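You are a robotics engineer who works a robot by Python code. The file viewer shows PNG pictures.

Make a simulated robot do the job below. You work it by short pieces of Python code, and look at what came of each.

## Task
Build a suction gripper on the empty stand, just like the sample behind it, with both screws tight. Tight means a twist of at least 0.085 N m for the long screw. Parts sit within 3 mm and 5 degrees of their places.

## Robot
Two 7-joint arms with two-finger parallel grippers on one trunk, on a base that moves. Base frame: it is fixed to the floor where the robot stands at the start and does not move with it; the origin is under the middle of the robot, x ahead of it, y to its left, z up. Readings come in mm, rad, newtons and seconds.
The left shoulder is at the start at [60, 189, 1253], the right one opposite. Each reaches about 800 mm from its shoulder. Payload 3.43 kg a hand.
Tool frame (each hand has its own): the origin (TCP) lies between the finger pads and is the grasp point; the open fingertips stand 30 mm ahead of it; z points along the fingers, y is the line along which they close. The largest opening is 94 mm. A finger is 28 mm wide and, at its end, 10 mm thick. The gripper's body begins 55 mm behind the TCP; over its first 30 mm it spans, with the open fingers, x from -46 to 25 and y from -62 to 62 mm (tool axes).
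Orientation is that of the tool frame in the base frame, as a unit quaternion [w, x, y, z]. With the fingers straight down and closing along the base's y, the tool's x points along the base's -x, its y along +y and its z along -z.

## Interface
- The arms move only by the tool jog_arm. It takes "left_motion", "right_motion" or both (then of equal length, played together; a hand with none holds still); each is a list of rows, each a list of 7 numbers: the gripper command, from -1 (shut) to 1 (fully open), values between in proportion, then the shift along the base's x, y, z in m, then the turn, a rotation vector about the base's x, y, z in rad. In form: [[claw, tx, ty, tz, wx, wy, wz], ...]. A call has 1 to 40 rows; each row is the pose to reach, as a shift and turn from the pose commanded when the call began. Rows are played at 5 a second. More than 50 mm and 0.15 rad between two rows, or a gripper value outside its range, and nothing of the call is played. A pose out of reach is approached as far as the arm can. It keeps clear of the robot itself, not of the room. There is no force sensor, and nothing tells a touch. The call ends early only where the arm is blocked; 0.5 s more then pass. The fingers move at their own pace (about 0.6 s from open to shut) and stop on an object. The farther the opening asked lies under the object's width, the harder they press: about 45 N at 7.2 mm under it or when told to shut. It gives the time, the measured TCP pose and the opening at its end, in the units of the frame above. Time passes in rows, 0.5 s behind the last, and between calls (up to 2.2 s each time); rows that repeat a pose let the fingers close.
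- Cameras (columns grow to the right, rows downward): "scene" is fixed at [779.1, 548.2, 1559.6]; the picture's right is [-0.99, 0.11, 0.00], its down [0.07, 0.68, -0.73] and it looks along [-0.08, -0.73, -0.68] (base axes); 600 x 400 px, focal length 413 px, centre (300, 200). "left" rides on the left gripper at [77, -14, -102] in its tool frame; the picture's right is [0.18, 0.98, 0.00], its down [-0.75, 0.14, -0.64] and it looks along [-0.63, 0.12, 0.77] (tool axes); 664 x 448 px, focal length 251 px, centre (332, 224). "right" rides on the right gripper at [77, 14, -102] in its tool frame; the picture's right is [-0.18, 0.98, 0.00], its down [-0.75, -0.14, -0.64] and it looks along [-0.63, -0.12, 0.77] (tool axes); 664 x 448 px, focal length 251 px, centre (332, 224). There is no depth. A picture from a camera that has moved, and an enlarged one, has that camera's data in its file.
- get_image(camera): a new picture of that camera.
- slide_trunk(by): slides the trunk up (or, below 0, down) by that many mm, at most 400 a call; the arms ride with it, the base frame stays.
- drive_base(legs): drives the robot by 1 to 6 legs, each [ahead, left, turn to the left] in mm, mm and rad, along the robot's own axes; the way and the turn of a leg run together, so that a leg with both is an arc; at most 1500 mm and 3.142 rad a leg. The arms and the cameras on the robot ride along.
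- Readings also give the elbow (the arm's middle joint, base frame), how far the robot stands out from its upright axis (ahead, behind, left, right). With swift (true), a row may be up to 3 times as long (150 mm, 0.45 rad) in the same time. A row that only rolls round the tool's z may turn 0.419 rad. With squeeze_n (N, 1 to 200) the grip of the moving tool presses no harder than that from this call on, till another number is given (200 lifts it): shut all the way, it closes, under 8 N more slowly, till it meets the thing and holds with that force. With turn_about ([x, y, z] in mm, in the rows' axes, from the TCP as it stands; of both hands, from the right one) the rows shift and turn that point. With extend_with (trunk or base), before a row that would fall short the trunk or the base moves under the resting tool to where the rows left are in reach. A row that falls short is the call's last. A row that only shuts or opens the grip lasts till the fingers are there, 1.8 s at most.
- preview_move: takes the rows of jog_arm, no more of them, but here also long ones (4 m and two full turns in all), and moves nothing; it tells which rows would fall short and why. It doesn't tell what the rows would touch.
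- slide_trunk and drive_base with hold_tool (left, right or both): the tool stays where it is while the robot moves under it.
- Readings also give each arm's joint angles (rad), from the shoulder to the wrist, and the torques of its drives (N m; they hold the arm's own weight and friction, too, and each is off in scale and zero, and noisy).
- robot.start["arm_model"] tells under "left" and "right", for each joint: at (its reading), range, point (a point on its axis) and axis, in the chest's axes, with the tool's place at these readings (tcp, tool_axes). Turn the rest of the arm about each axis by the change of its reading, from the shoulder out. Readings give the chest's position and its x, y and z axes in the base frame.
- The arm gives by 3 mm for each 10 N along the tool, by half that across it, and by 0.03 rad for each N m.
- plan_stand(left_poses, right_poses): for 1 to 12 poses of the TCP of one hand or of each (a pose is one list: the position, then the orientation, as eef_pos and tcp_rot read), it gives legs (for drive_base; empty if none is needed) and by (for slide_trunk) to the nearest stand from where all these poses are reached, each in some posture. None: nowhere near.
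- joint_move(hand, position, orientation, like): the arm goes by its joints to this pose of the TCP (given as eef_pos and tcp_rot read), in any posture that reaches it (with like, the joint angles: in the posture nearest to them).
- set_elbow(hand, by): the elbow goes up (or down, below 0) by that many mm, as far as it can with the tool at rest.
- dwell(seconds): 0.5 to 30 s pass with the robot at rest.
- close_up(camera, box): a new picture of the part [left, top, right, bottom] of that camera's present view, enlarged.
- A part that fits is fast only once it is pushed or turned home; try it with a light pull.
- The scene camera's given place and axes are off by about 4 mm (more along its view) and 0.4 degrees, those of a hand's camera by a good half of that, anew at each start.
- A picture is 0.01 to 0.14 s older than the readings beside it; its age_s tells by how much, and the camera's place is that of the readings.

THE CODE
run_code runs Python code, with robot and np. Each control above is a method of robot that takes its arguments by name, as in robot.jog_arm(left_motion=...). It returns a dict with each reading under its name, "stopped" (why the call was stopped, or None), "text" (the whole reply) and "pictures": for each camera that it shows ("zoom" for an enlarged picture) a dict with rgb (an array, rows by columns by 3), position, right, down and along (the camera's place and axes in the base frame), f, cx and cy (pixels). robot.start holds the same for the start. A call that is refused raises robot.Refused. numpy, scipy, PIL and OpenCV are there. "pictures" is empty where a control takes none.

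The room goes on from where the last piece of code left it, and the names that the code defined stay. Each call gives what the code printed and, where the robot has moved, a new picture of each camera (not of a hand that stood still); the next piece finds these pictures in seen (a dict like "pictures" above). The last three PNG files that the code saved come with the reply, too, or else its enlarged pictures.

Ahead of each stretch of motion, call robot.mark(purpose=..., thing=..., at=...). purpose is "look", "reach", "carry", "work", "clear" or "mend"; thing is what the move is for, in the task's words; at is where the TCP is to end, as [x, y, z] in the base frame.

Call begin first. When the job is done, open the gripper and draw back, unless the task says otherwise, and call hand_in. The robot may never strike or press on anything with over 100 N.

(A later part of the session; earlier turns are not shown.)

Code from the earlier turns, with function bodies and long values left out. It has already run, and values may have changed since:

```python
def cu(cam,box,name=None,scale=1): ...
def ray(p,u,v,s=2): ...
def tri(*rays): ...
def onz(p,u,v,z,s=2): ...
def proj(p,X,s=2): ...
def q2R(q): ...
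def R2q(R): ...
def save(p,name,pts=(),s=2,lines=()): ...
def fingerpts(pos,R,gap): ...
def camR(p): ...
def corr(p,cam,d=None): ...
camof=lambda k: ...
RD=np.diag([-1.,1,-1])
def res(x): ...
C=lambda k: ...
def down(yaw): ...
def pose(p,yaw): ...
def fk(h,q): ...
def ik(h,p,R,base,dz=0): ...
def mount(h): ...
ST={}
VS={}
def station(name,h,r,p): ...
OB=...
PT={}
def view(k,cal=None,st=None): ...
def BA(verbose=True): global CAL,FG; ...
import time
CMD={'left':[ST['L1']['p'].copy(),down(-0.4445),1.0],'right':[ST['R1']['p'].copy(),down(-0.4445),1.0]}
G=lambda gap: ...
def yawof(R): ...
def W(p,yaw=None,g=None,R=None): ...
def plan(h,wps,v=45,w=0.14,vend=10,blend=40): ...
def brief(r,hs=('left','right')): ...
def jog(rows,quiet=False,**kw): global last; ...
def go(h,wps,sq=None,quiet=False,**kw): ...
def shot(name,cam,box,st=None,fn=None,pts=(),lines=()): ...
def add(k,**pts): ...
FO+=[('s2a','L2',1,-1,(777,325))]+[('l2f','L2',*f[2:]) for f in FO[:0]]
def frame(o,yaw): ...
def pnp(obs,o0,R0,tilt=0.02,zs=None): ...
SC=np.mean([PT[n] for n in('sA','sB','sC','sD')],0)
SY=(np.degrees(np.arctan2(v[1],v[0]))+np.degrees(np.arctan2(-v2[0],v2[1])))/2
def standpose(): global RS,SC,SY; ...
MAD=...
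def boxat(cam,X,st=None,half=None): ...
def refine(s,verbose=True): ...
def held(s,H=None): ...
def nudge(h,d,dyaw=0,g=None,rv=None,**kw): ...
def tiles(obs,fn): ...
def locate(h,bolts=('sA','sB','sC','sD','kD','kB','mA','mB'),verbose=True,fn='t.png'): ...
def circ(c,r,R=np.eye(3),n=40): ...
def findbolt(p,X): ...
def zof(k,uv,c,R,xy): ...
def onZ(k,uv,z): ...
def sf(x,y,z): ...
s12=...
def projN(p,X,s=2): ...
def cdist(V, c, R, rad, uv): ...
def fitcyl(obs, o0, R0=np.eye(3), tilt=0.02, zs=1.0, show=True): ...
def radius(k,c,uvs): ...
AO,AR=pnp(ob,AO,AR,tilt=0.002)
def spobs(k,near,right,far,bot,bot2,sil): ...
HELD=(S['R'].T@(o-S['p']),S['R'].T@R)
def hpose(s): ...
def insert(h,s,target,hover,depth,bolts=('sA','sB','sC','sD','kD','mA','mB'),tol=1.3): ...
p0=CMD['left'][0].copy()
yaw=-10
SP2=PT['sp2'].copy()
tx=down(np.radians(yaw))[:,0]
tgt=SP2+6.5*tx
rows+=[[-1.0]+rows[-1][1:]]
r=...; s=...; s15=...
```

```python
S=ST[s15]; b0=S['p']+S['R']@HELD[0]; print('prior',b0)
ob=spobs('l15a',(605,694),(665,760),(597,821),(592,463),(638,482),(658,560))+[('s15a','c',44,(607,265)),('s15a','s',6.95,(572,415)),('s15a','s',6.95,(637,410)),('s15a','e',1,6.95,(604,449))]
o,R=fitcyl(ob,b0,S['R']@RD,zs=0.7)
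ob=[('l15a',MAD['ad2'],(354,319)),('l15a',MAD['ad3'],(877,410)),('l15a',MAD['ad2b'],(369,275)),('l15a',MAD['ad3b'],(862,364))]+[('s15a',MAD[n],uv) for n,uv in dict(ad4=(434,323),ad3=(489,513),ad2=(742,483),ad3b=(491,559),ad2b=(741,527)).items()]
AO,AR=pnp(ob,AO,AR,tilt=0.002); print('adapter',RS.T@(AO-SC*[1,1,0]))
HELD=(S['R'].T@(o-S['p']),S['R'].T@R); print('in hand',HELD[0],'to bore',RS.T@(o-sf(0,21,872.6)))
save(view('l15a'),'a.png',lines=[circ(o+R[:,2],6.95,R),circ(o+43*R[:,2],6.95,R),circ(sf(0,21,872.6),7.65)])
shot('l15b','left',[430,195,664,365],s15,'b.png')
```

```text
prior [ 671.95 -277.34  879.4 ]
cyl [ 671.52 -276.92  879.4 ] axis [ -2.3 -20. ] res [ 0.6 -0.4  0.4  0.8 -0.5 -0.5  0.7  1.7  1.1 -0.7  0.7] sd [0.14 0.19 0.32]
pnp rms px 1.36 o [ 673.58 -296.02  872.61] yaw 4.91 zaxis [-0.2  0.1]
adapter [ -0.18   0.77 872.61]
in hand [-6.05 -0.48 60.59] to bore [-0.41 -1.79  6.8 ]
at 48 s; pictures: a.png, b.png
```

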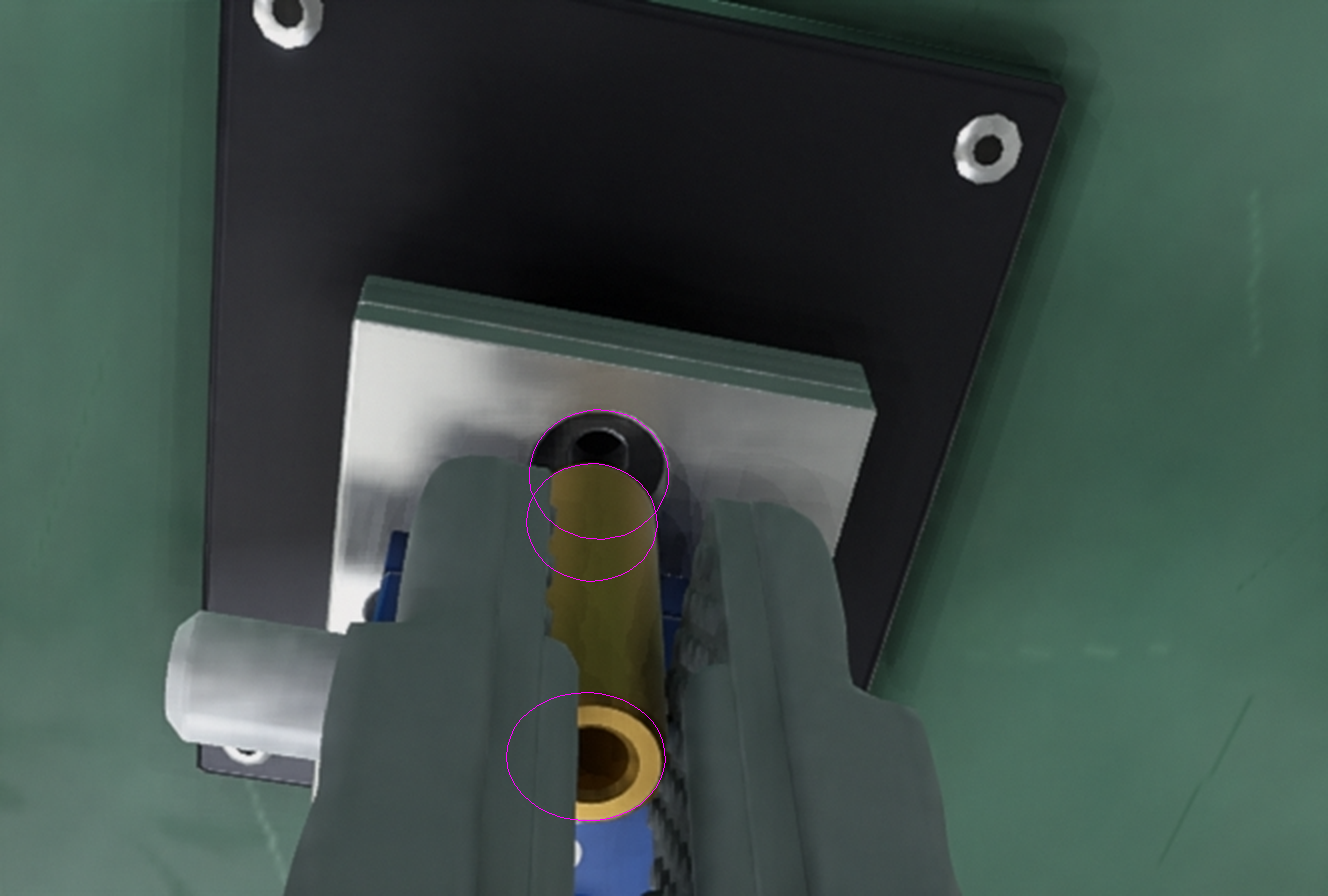

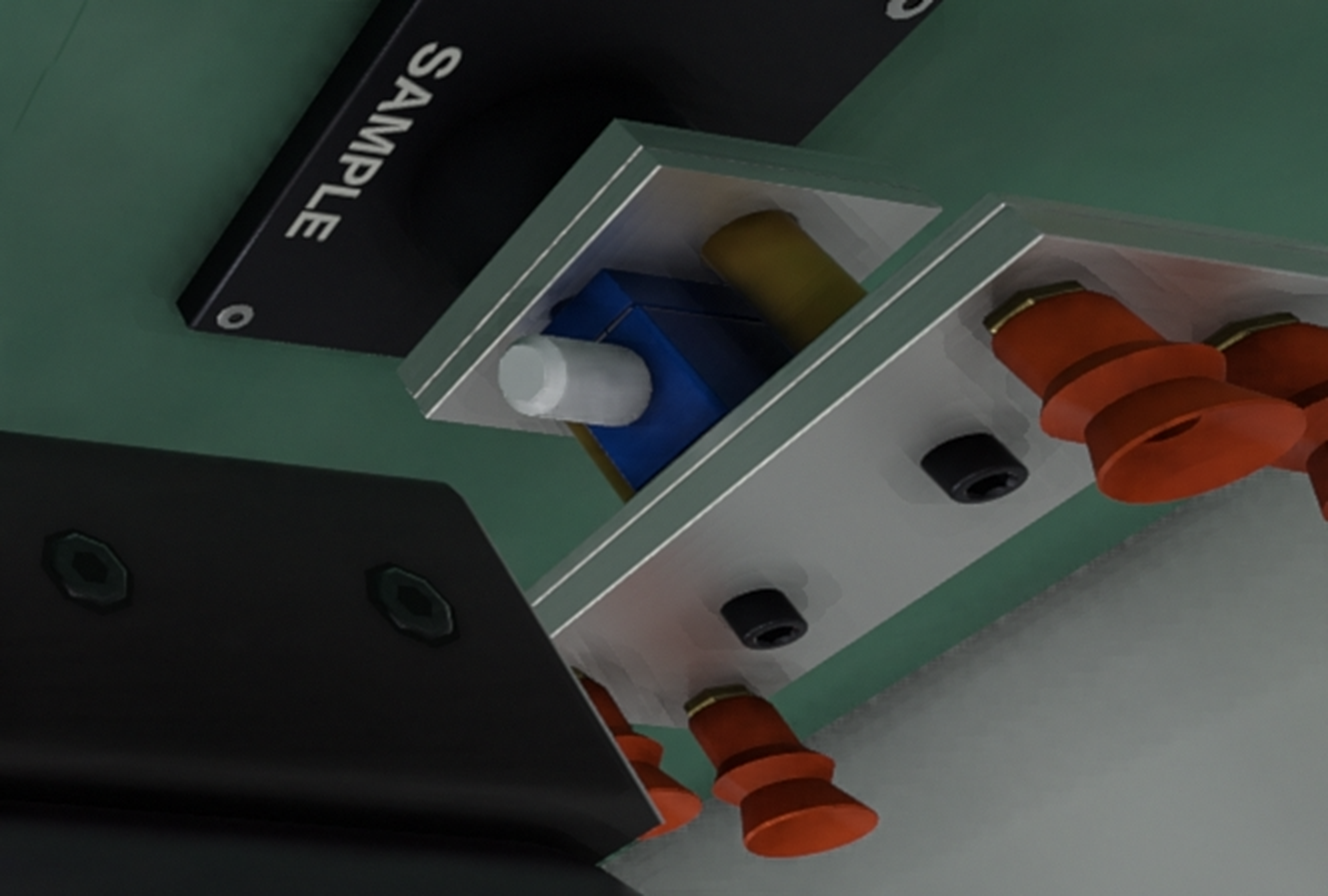

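```python
s=insert('left',s15,sf(0,21,872.6),2.0,6.3,bolts=('sB','sD','mB','mD'))
shot('l16a','left',[240,90,440,225],s,'a.png'); shot('s16a','scene',[260,135,360,202],None,'c.png')
```

```text
L29 TCP [ 671.89 -270.16  935.33] (vs readings [-0.01 -0.98 -0.22] [-0.1 -0.2 -0.7] ) yaw -85.02 tilt [-2.6  3.7] -cmd [ 0.25 -2.53  0.13] {'sB': [0.05, -0.1], 'sD': [-0.07, 0.17], 'mB': [0.03, -0.12], 'mD': [-0.01, 0.08]}
hover offset [-0.08 -0.9   2.11]
t 49.3 stopped None
left pos [671.2, -267.9, 929.3] -cmd [-0.44 -1.    2.52] rot-cmd [ 0.1 -2.8  2.8] yaw -85.06 gap 12.2 
   q [-0.552, 0.881, 0.14, 2.114, 0.056, 0.005, -0.545] tau [-0.29, -15.01, -7.11, 0.0, 0.08, 0.09, -0.01]
L30 TCP [ 671.56 -268.77  928.68] (vs readings [ 0.27 -0.55 -1.09] [-0.   0.8  0.7] ) yaw -85.04 tilt [ 0.9 -0.2] -cmd [-0.08 -1.87  1.9 ] {'sB': [-0.01, -0.03], 'sD': [-0.02, 0.26], 'mB': [0.08, -0.11], 'mD': [-0.04, -0.03]}
end offset [-0.1   0.26 -4.51]
at 49 s; pictures: scene, left, t.png, a.png, c.png
```

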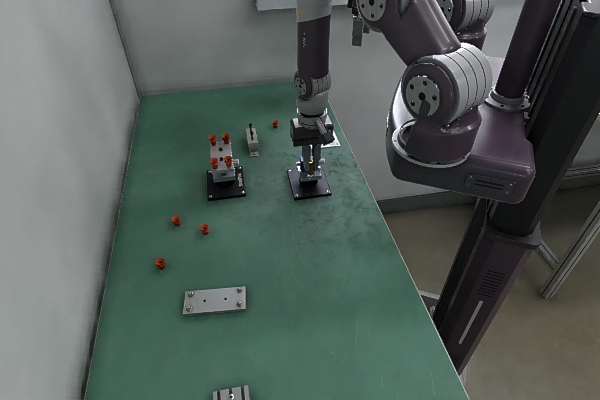

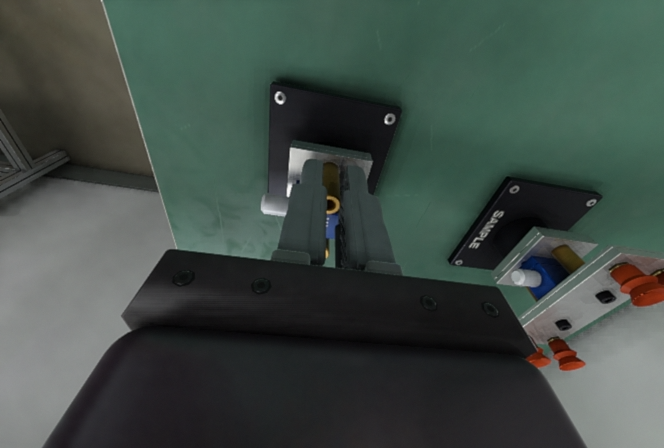

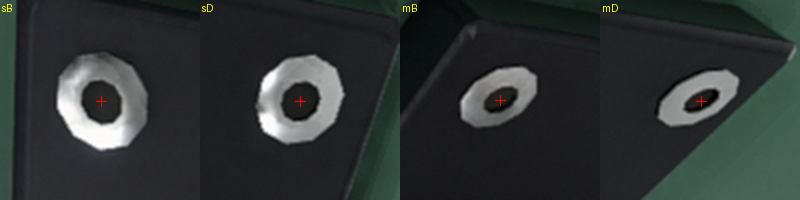

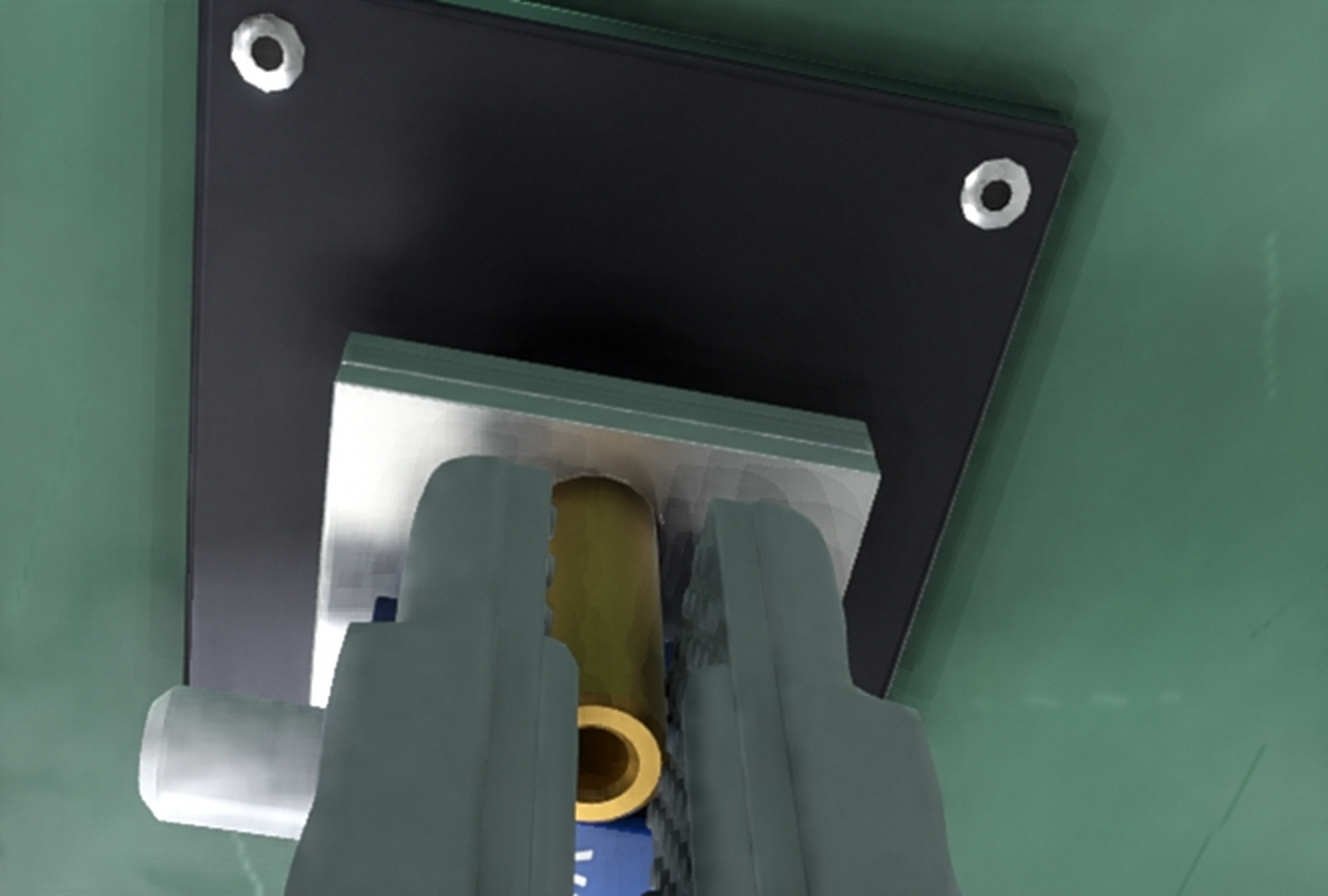

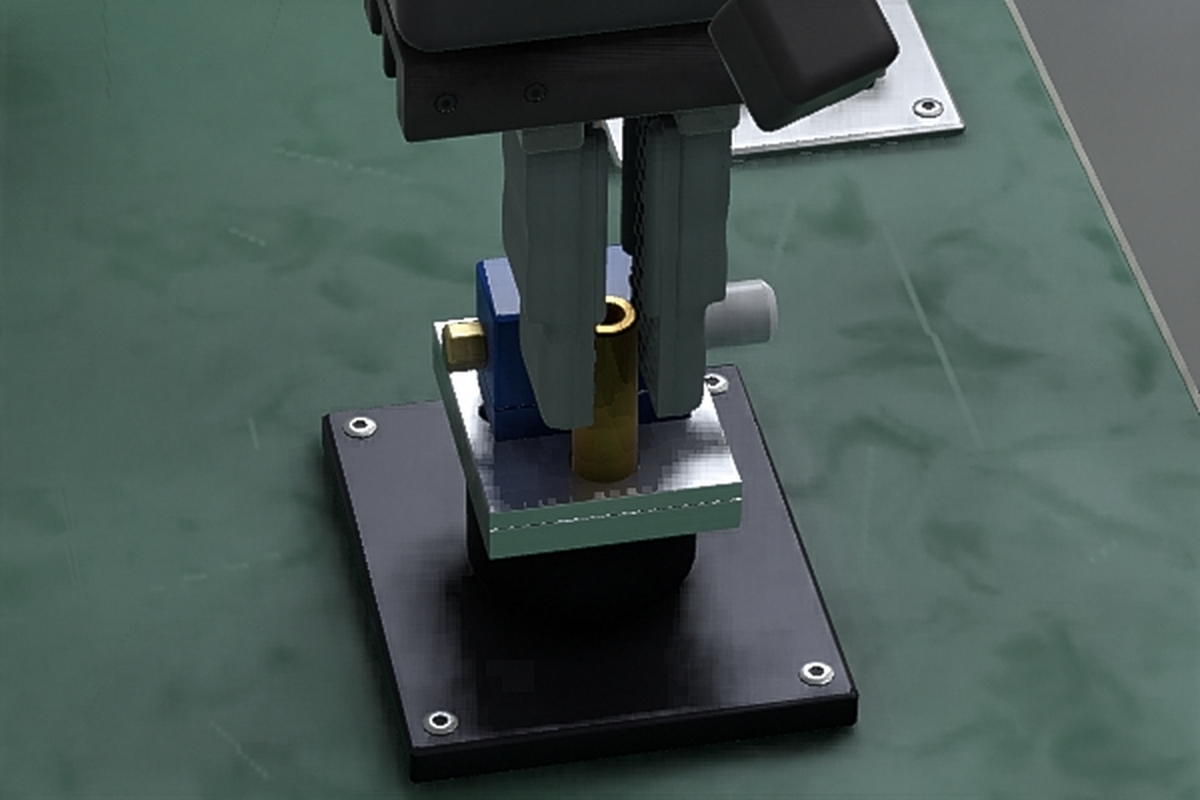

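```python
robot.mark(purpose='clear',thing='spacer',at=sf(0,27.5,965).tolist())
r=jog({'left':[[-1,0,0,0.0017,0,0,0],[G(28),0,0,0.0017,0,0,0]]},quiet=True)
p0=CMD['left'][0].copy(); PC=(PT['ph1']+PT['ph2'])/2; print(PC,PT['ph1'],PT['ph2'])
rows=plan('left',[W(p0+[0,1,42]),W([770,-110,965],-45,G(50)),W([PC[0]-8,PC[1]-10,930],-3,G(72)),W([PC[0],PC[1],890],-0.1,G(74))],blend=40)
print(robot.preview_move(left_motion=rows)['text'],len(rows)); print(np.array(rows)[:4,1:4]*1000)
robot.mark(purpose='reach',thing='cup plate',at=[float(PC[0]),float(PC[1]),852])
r=jog({'left':rows})
s=locate('left',fn=None); s17=s
shot('l17a','left',[180,20,500,236],s,'a.png',pts=[PT[n] for n in ('ph1','ph2','pc1','pc2','pc3','pc4')]); shot('s17a','scene',[260,135,360,202],None,'c.png')
```

```text
[907.88  53.71 828.98] [886.94  53.77 828.98] [928.82  53.66 828.97]
every row is in reach 15
[[ 0.    0.4  16.78]
 [ 7.7  13.13 38.13]
 [25.99 42.2  40.55]
 [44.28 71.19 39.53]]
t 53.5 stopped None
left pos [909.1, 52.8, 889.5] -cmd [ 1.22 -0.91 -0.5 ] rot-cmd [-0.  -2.   3.7] yaw 0.11 gap 73.3 
   q [0.586, 1.114, 0.079, 1.677, 0.005, 0.272, -0.145] tau [-0.63, -22.06, -10.77, -1.22, 0.0, -0.12, 0.01]
L31 TCP [908.52  52.93 890.77] (vs readings [0. 0. 0.] [0. 0. 0.] ) yaw 0.16 tilt [ 1.9 -0. ] -cmd [ 0.64 -0.78  0.77] {}
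at 54 s; pictures: scene, left, a.png, c.png
```

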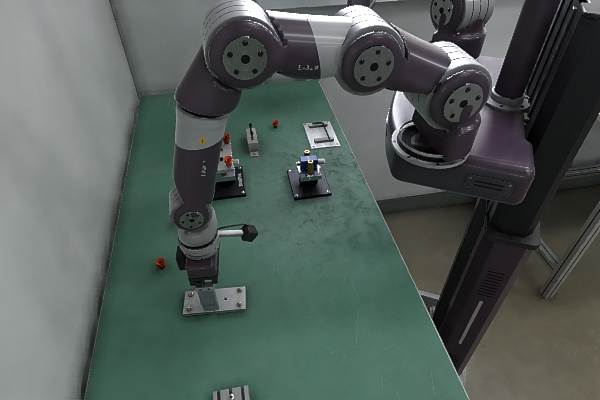

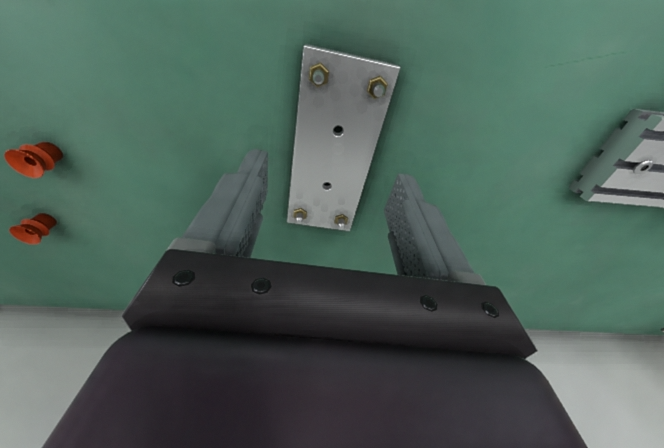

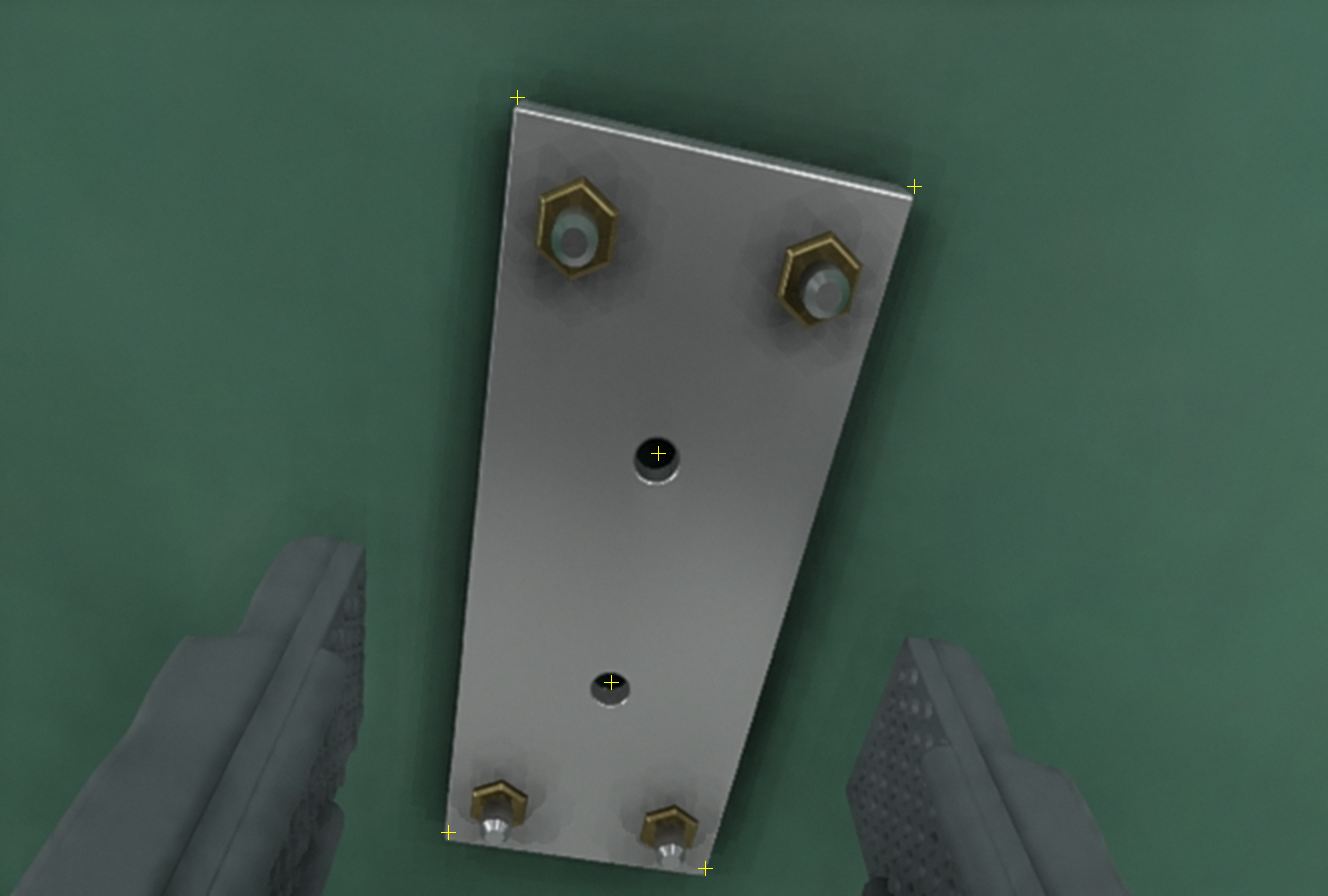

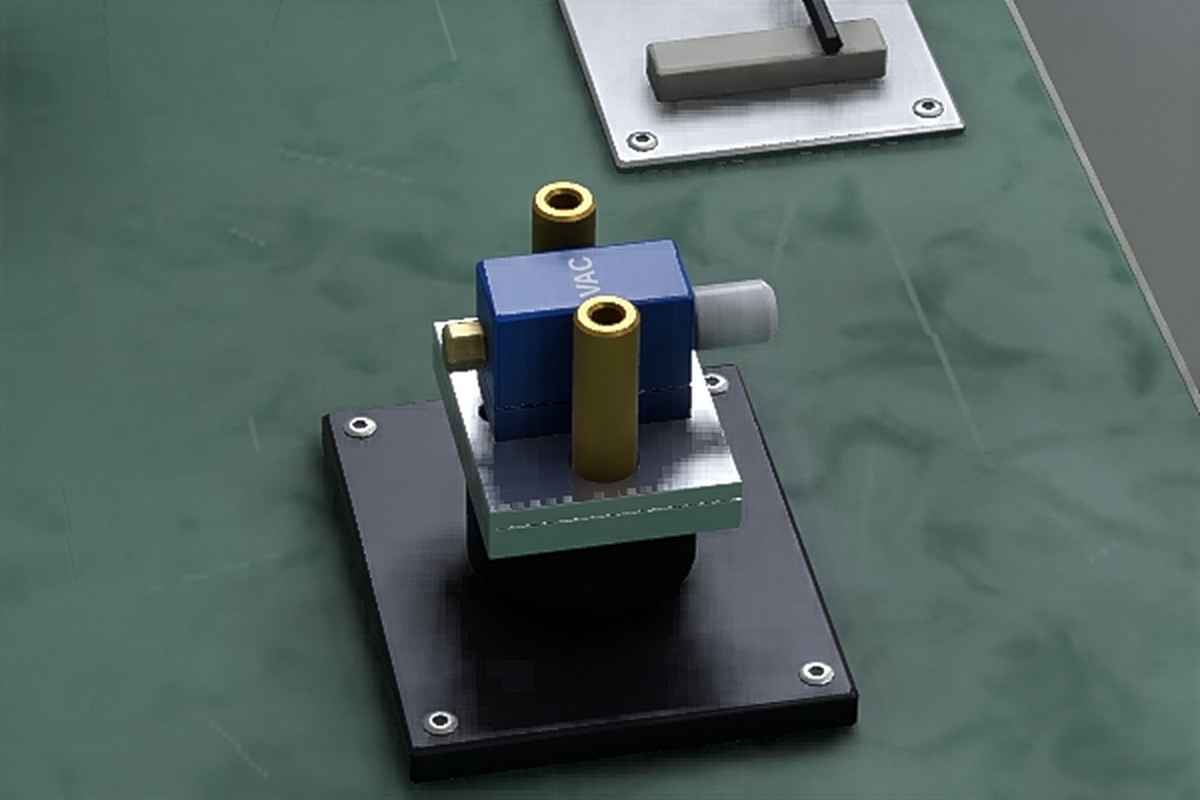

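```python
add('l17a',pc1=(515,108),pc2=(912,199),pc3=(447,840),pc4=(704,875),ph1=(657,460),ph2=(610,689),n1=(574,243),n2=(828,294),n3=(495,837),n4=(670,860))
add('plate',n1=(886,270),n2=(885,438),n3=(300,319),n4=(280,492))
add('l15b',mA=(234,317),pB=(1041,235))
for st_ in ('L16','L23','L28','L21','L30'):
    for k,b,uv in ST[st_]['obs']: OB[b][k]=tuple(uv)
for n in ('x4','x3','x2','x2b'): OB.pop(n,None);PT.pop(n,None)
def BA2():
    global ST
    keep={VS[k] for n in OB for k in OB[n]}|{f[1] for f in FO}; full=ST; ST={k:v for k,v in full.items() if k in keep}
    try: BA()
    finally: ST=full
t0=time.time();BA2();print(time.time()-t0); standpose()
PC=(PT['ph1']+PT['ph2'])/2
for n in('pc1','pc2','pc3','pc4','ph1','ph2','n1','n2','n3','n4'): print(n,PT[n]-PC)
print(PC,PT['ad1b'],PT['t1'])
for uv in((564,199),(606,314)): print('spacer top',RS.T@(onZ('s17a',uv,912.6)-SC))
```

```text
cost 77.5 dof 339 outliers [('apn', 'r_pl', [0.3, 3.3]), ('apf', 'r_pl', [-0.5, 3.6]), ('ad1b', 'r_pl', [-1.5, -2.9])]
{'scene': [-2.363, 4.143, 3.9297, 0.0016, -0.0058, -0.0], 'left': [-0.0933, -0.6571, 0.6934, -0.0014, 0.0011, 0.0067], 'right': [-1.345, 2.093, 2.9656, -0.0032, 0.0027, -0.0005]} [13.59  1.1  29.75]
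L0 [ 478.05  165.47 1036.41] [ 0.25  0.73 -1.01] [-0.68 -1.28 -0.  ] [-0.84 -0.23  0.15] [ 0.7  -0.11  1.9 ]
R0 [ 322.58 -433.6  1083.75] [ 0.12  0.2  -0.15] [-0.31  0.06 -0.06] [-0.39 -0.89 -0.32] [ 0.27  0.41 -0.49]
L1 [ 869.   -205.   1035.84] [-0.5   0.9  -0.44] [ 1.67 -0.47 -0.53] [0.79 0.7  1.12] [-1.41  0.35  0.7 ]
R1 [ 471.41 -678.61 1083.81] [ 0.29 -0.19 -0.31] [-0.17  0.04  1.09] [ 1.03  1.11 -0.21] [-0.4  -0.21 -0.34]
L2 [699.19  -0.8  897.38] [ 0.01 -0.2  -0.08] [-0.21 -1.    0.37] [-0.47  0.7  -1.54] [-0.15 -0.43 -0.2 ]
L4 [ 672.74 -295.44  911.54] [-0.54  1.24 -0.64] [-0.34  0.17  0.11] [0.22 1.25 0.83] [0.13 0.45 0.32]
L16 [ 674.46 -298.59  929.19] [-0.26 -0.61  0.01] [ 0.1  -0.16  0.09] [ 1.22  0.84 -0.97] [-0.45 -1.36 -0.08]
L21 [ 548.03 -282.79  911.8 ] [0.07 0.39 0.6 ] [ 0.32 -0.76  1.07] [-1.46 -2.19 -0.92] [ 0.87  0.17 -0.93]
L23 [ 675.7  -326.02  939.71] [ 0.4   0.42 -0.21] [ 0.96  0.01 -0.12] [ 0.1  -1.12  0.36] [0.06 0.51 0.16]
L28 [ 671.62 -270.72  940.55] [-0.02  0.42 -0.95] [-1.25 -0.43 -0.68] [0.78 1.33 1.91] [-0.66 -0.02 -0.08]
L30 [ 671.68 -268.57  929.15] [-0.48  0.67  0.15] [-0.29  0.03  1.09] [ 0.34 -2.24 -0.13] [-0.18 -0.14 -0.84]
L31 [907.8   52.99 890.37] [ 1.3  -0.19 -0.87] [0.13 0.08 1.67] [-0.03 -0.51 -0.74] [-0.08 -0.3   0.79]
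30.441737174987793
stand [ 674.03 -296.69  830.98] 4.8054721157464115
pc1 [-61.74 -26.6   -0.05]
pc2 [-61.57  26.81  -0.05]
pc3 [ 61.65 -26.61  -0.  ]
pc4 [61.72 26.91 -0.03]
ph1 [-20.98   0.07   0.  ]
ph2 [20.98 -0.07 -0.  ]
n1 [-50.08 -16.88  10.95]
n2 [-50.2   16.93  10.78]
n3 [ 49.74 -17.    11.46]
n4 [50.12 16.75 10.71]
[908.28  53.79 828.96] [659.69 -17.38 820.5 ] [641.19 181.33 820.43]
spacer top [  0.54 -20.52  81.62]
spacer top [-0.11 21.16 81.62]
at 54 s; pictures: none, as the robot has not moved
```

```python
rows=plan('left',[W([PC[0],PC[1]+0.4,851.6],-0.1,G(64))],v=22,vend=5); rows+=[[-1.0]+rows[-1][1:]]
r=jog({'left':rows})
def ss(x,y,z): return np.r_[(SC+RS@[x,y,0])[:2],z]
if 50<r['left_finger_gap']<56:
    robot.mark(purpose='carry',thing='cup plate',at=ss(0,0,942).tolist())
    r=go('left',[W(CMD['left'][0]+[-3,-3,60],-3),W([770,-110,965],-45),W(ss(0,10,972),SY-89),W(ss(0.2,1.2,951),SY-90)],blend=30)
    s=locate('left'); s18=s
    shot('l18a','left',[160,25,520,268],s,'a.png'); shot('s18a','scene',[260,128,360,195],None,'c.png')
```

```text
t 55.6 stopped None
left pos [909.1, 55.3, 851.4] -cmd [ 0.82  1.11 -0.2 ] rot-cmd [-2.   0.   3.7] yaw 0.11 gap 53.6 
   q [0.59, 1.223, 0.093, 1.585, 0.007, 0.241, -0.15] tau [-0.14, -21.78, -11.54, -1.49, -0.08, 0.04, 0.07]
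t 59.1 stopped None
left pos [674.0, -297.9, 951.8] -cmd [-0.13 -2.42  0.8 ] rot-cmd [ 0.   0.  -0.4] yaw -85.22 gap 53.6 
   q [-0.593, 0.777, 0.223, 1.995, 0.009, 0.145, -0.457] tau [-0.56, -19.59, -10.1, -0.82, 0.08, -0.08, 0.0]
L32 TCP [ 673.64 -297.56  951.97] (vs readings [-0.3   0.24 -0.64] [ 0.9  0.  -1.1] ) yaw -85.23 tilt [-0.7 -0.1] -cmd [-0.49 -2.09  0.97] {'sB': [0.07, -0.07], 'sD': [-0.12, 0.79], 'kB': [-0.08, -0.07], 'mA': [-0.08, -0.14], 'mB': [0.22, 0.0]}
at 59 s; pictures: scene, left, t.png, a.png, c.png
```

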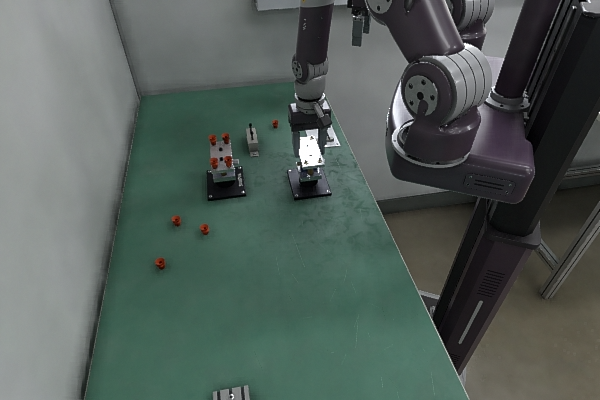

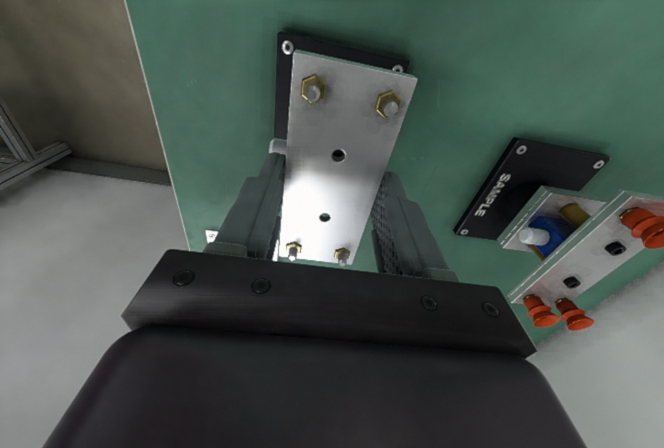

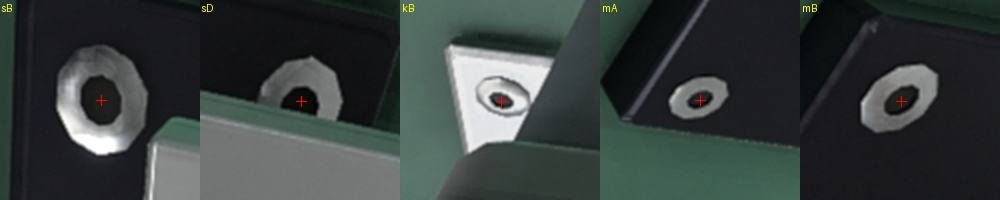

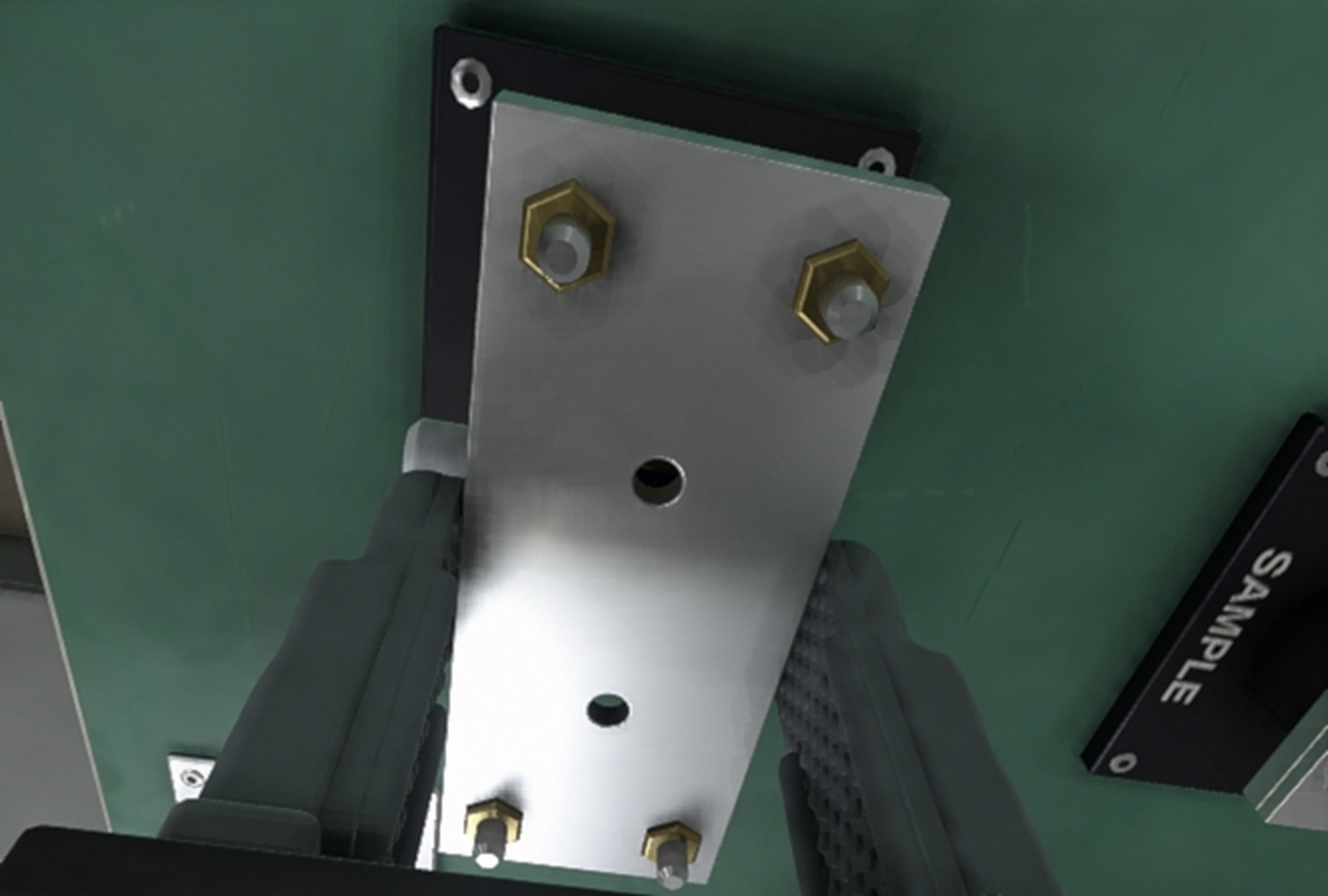

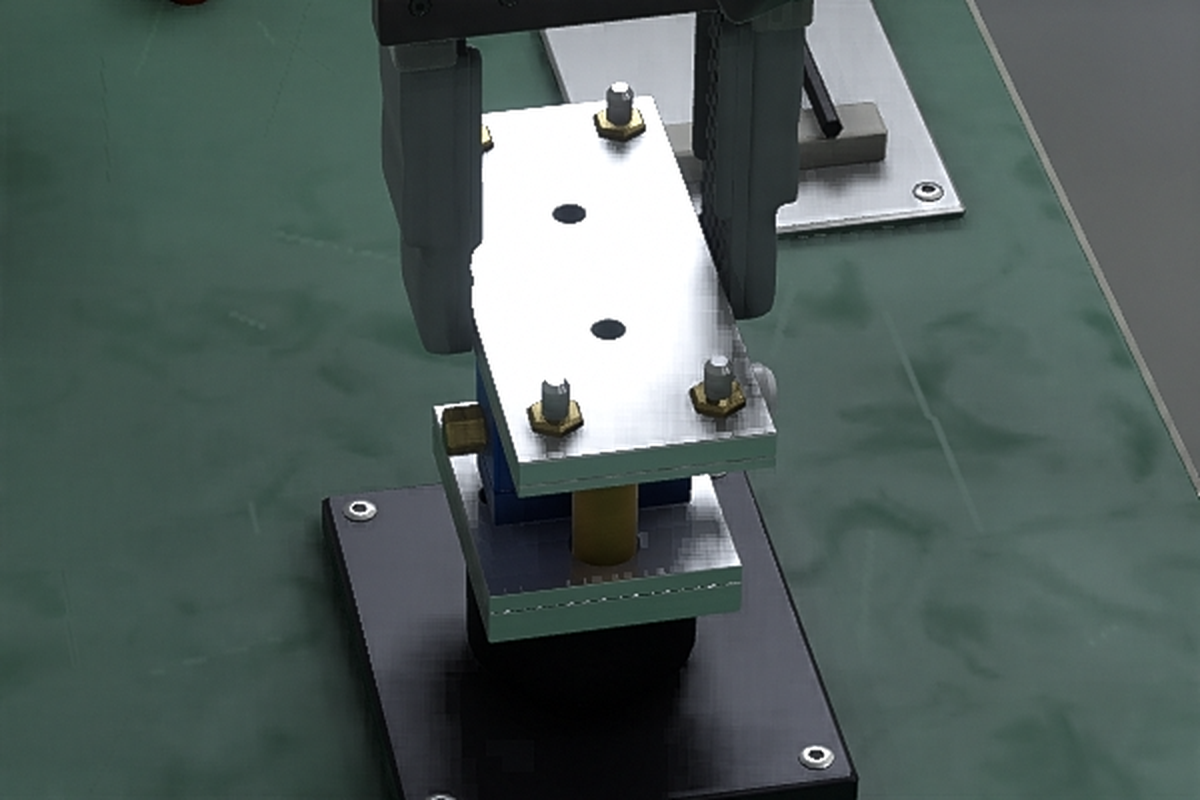

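```python
ST[s18]['obs']=[x for x in ST[s18]['obs'] if x[1]!='sD']; refine(s18)
a,b=26.75,61.68
ob=[('l18a',(-a,b,0),(496,102)),('l18a',(a,b,0),(951,199)),('l18a',(-a,-b,0),(439,851)),('l18a',(a,-b,0),(708,884)),('l18a',(0,21,0),(659,481)),('l18a',(0,-21,0),(608,710)),('l18a',(-17,50,11),(563,258)),('l18a',(17,50,11),(854,315)),('l18a',(-17,-50,11),(487,861)),
('s18a',(-a,-b,0),(653,97)),('s18a',(-a,b,0),(776,432)),('s18a',(a,b,0),(519,463)),('s18a',(0,-21,0),(569,213)),('s18a',(0,21,0),(608,329))]
o,R=pnp(ob,ss(0,0,929),RS,tilt=0.03); print([(proj(view(k),o+R@m)-uv).round(1).tolist() for k,m,uv in ob])
print('thick',zof('s18a',(520,496),o,R,(a+.2,b+.2)),zof('s18a',(775,465),o,R,(-a-.2,b+.2)),'line',zof('s18a',(520,486),o,R,(a+.2,b+.2)))
S=ST[s18]; HELD=(S['R'].T@(o-S['p']),S['R'].T@R); print('in hand',HELD[0]); held(s18)
```

```text
L32 TCP [ 673.68 -297.47  952.01] (vs readings [-0.26  0.34 -0.61] [ 0.8  0.2 -1.2] ) yaw -85.23 tilt [-0.8 -0.2] -cmd [-0.46 -1.99  1.01] {'sB': [0.03, 0.04], 'kB': [-0.05, -0.04], 'mA': [-0.14, -0.11], 'mB': [0.13, 0.06]}
pnp rms px 1.13 o [ 673.43 -296.89  930.02] yaw 4.58 zaxis [ 0.4 -2.2]
[[-1.6, -1.5], [0.2, 1.8], [0.3, 0.8], [-1.1, 0.1], [-0.4, 1.7], [1.5, 0.6], [-0.5, -0.7], [2.2, 1.3], [0.8, -0.8], [-0.9, -0.7], [1.3, 1.1], [0.8, 0.7], [0.7, 1.8], [0.8, 1.1]]
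thick (np.float64(921.98), np.float64(0.22)) (np.float64(922.0), np.float64(0.4)) line (np.float64(924.58), np.float64(0.22))
in hand [ 0.6  -0.18 21.98]
held in stand frame [ -0.62  -0.15 930.02] yaw -0.23 zaxis [ 0.2 -2.2]
at 59 s; pictures: none, as the robot has not moved
```

```python
CMDyaw=0.75
def insert(h,s,target,hover,depth,bolts=('sA','sB','sC','sD','kD','mA','mB'),tol=1.3,dyaw=0):
    o,R=hpose(s); r=nudge(h,np.r_[target[:2]-o[:2],target[2]+hover-o[2]],dyaw,quiet=True)
    s=locate(h,bolts); o,R=hpose(s); e=o-target; print('hover offset',RS.T@e)
    if np.linalg.norm(e[:2])>tol:
        r=nudge(h,np.r_[-e[:2],0],quiet=True); s=locate(h,bolts); o,R=hpose(s); e=o-target; print('hover offset',RS.T@e)
    p0=CMD[h][0].copy(); dxy=np.r_[-e[:2],0]*0.8
    r=go(h,[W(p0+dxy+[0,0,-0.8]),W(p0+dxy+[0,0,-e[2]-depth])],v=4,vend=2,blend=0.3)
    s=locate(h,bolts); o,R=hpose(s); print('end offset',RS.T@(o-target)); return s
s=insert('left',s18,ss(0.2,0.35,920.6),2.0,4.3,bolts=('sB','kB','mA','mB','mD'),dyaw=0.7); held(s)
shot('l19a','left',[160,25,520,268],s,'a.png'); shot('s19a','scene',[260,128,360,195],None,'c.png'); s19=s
```

```text
L33 TCP [ 674.96 -296.4   944.77] (vs readings [ 0.05  0.1  -0.03] [0.6 0.3 0.1] ) yaw -84.71 tilt [-0.7 -1. ] -cmd [ 0.05 -1.49  1.19] {'sB': [0.04, 0.08], 'kB': [-0.05, 0.03], 'mA': [-0.16, -0.23], 'mB': [0.07, -0.0], 'mD': [0.06, 0.04]}
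hover offset [0.55 0.44 2.18]
t 60.9 stopped None
left pos [673.5, -295.0, 940.0] -cmd [-1.    0.3   2.91] rot-cmd [-1.5  1.3 -4.2] yaw -84.73 gap 53.6 
   q [-0.59, 0.81, 0.234, 1.972, 0.01, 0.126, -0.454] tau [-0.71, -14.34, -8.75, -0.93, 0.06, -0.42, -0.04]
L34 TCP [ 673.98 -296.21  940.74] (vs readings [ 0.21 -0.51 -0.38] [ 0.8 -0.3 -0.2] ) yaw -84.68 tilt [-1.4  0.1] -cmd [-0.52 -0.92  3.65] {'sB': [0.03, 0.07], 'mA': [-0.24, -0.12], 'mB': [0.05, -0.03], 'mD': [0.07, 0.06]}
end offset [-0.43  0.73 -1.84]
held in stand frame [ -0.23   1.08 918.76] yaw 0.33 zaxis [ 0.9 -2.6]
at 61 s; pictures: scene, left, t.png, a.png, c.png
```

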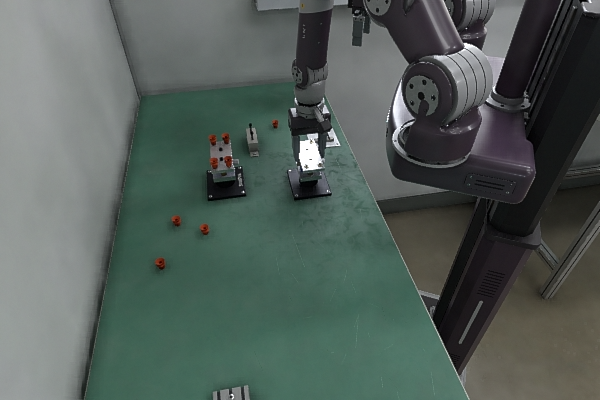

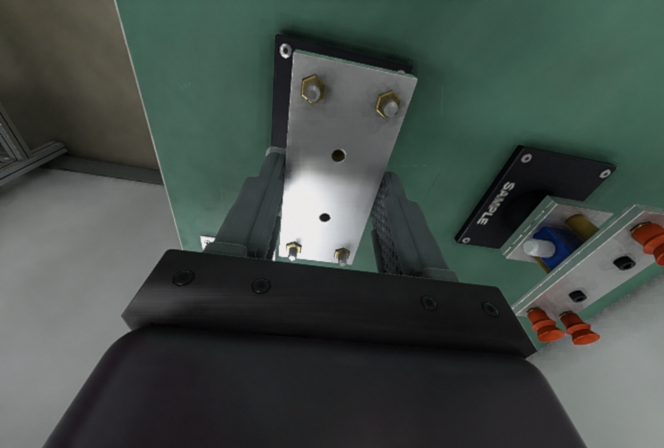

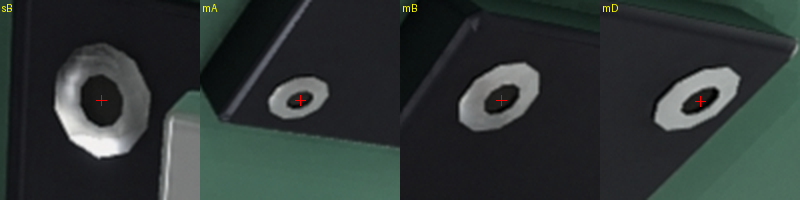

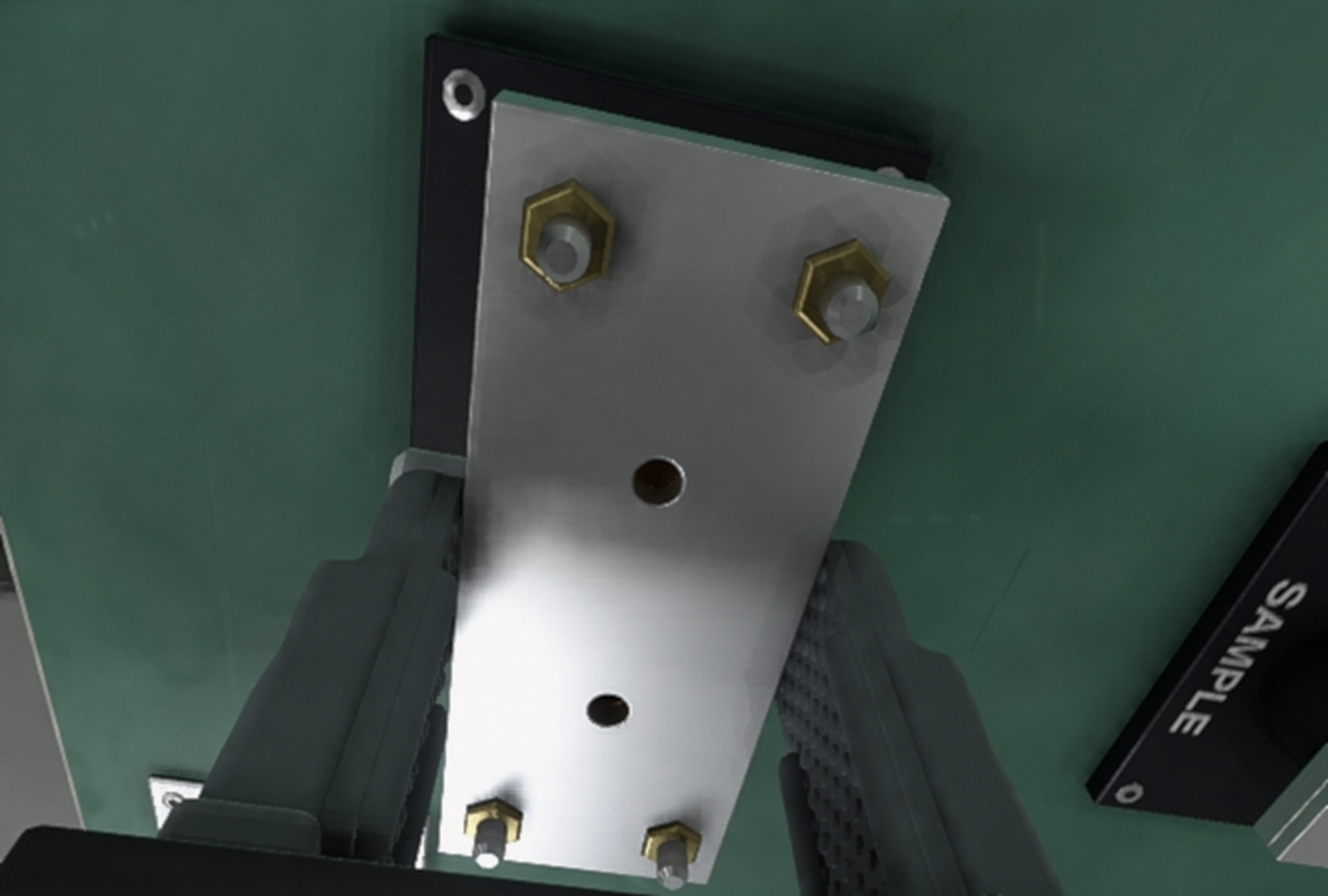

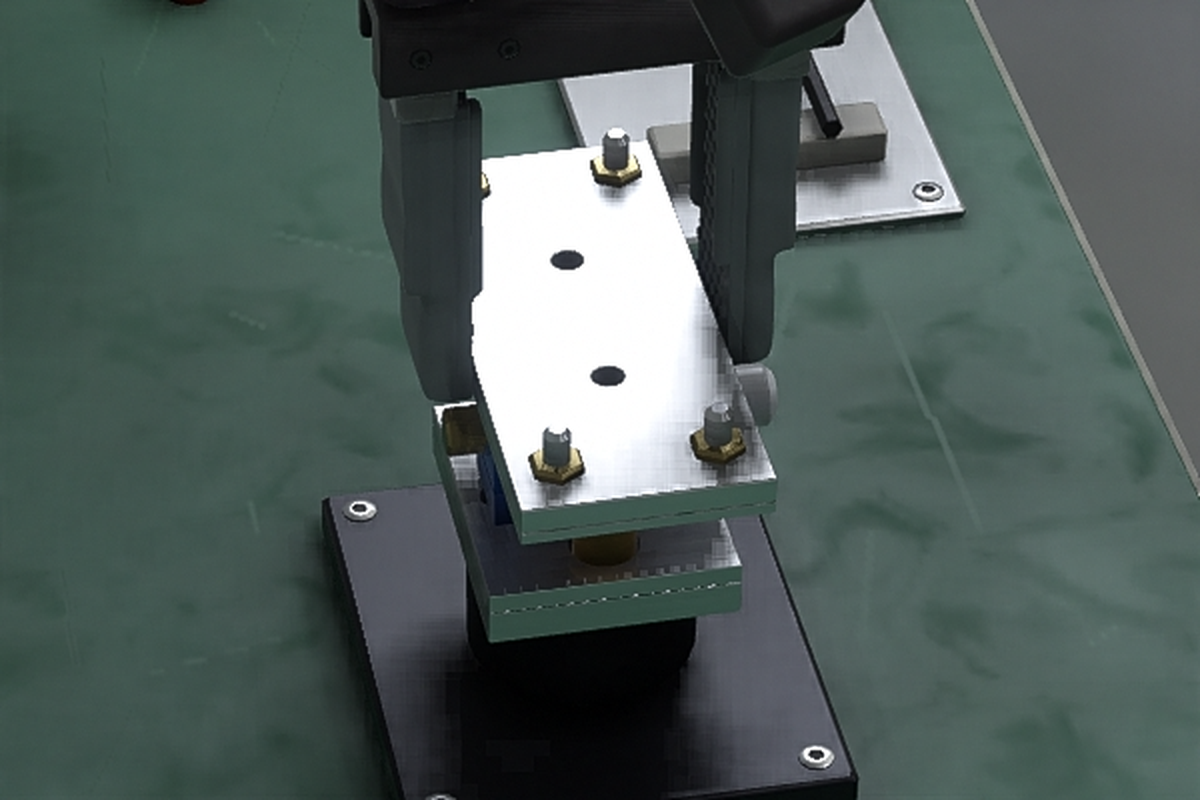

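```python
PO,PR=hpose(s19)
robot.mark(purpose='clear',thing='cup plate',at=[880,-150,965])
r=jog({'left':[[-1,0,0,0.003,0,0,0],[G(70),0,0,0.003,0,0,0]]},quiet=True)
p0=CMD['left'][0].copy()
rl=plan('left',[W(p0+[0,0,45]),W([790,-170,985],-85,G(50)),W([880,-150,965],-85,G(40))],blend=35,v=36)
S2=PT['scr2'].copy(); print(S2,PT['scr1'])
rr=plan('right',[W([700,-580,1020],50,G(50)),W([S2[0]-5,S2[1]-4,960],SY+88,G(28)),W([S2[0],S2[1],924],SY+90,G(26))],blend=50)
print(len(rl),len(rr),np.array(rl)[:4,1:4]*1000); n=max(len(rl),len(rr)); pad=lambda v:v+[v[-1]]*(n-len(v))
print(robot.preview_move(left_motion=pad(rl),right_motion=pad(rr))['text'])
robot.mark(purpose='reach',thing='screw',at=[float(S2[0]),float(S2[1]),905])
r=jog({'left':rl,'right':rr})
sL=locate('left',fn=None); sR=locate('right')
shot('r20a','right',[230,70,450,218],sR,'a.png',pts=[PT[n] for n in('scr1','scr2','hA','hB','hC','hD')]); shot('s20a','scene',[260,128,360,195],None,'c.png')
```

```text
[ 819.11 -472.59  879.8 ] [ 822.79 -516.57  879.81]
11 18 [[ 0.    0.   13.68]
 [ 3.45  3.74 36.35]
 [25.27 27.41 44.98]
 [48.44 52.55 44.96]]
every row is in reach
t 66.5 stopped None
left pos [880.2, -150.6, 964.3] -cmd [ 0.2 -0.6 -0.7] rot-cmd [-1.2 -4.3 -1. ] yaw -85.06 gap 39.7 
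   q [0.075, 0.885, 0.103, 1.796, 0.0, 0.353, -1.115] tau [-0.89, -21.08, -11.05, -1.62, -0.02, -0.08, 0.06]
right pos [817.9, -471.1, 924.0] -cmd [-1.21  1.49 -0.  ] rot-cmd [-1.4 -1.5 -0.4] yaw 94.78 gap 26.9 
   q [-0.187, 1.087, 0.269, 1.147, 0.002, 0.637, -1.915] tau [0.46, -11.6, -10.33, -2.98, -0.04, 0.01, 0.0]
L35 TCP [ 879.71 -150.43  964.69] (vs readings [ 0.26  0.26 -0.17] [-2.9 -0.8 -1.6] ) yaw -85.12 tilt [ 5.1 -5. ] -cmd [-0.29 -0.43 -0.31] {'sB': [0.09, -0.02], 'sC': [-2.41, 2.13], 'sD': [0.16, -0.41]}
R36 TCP [ 818.08 -471.93  924.18] (vs readings [ 0.46 -0.68  0.36] [-0.1 -0.  -0.2] ) yaw 94.82 tilt [1.8 0. ] -cmd [-1.03  0.66  0.18] {'sA': [-0.07, 0.02], 'sC': [-0.0, 0.03], 'kD': [0.05, -0.05]}
at 67 s; pictures: scene, right, left, t.png, a.png, c.png
```

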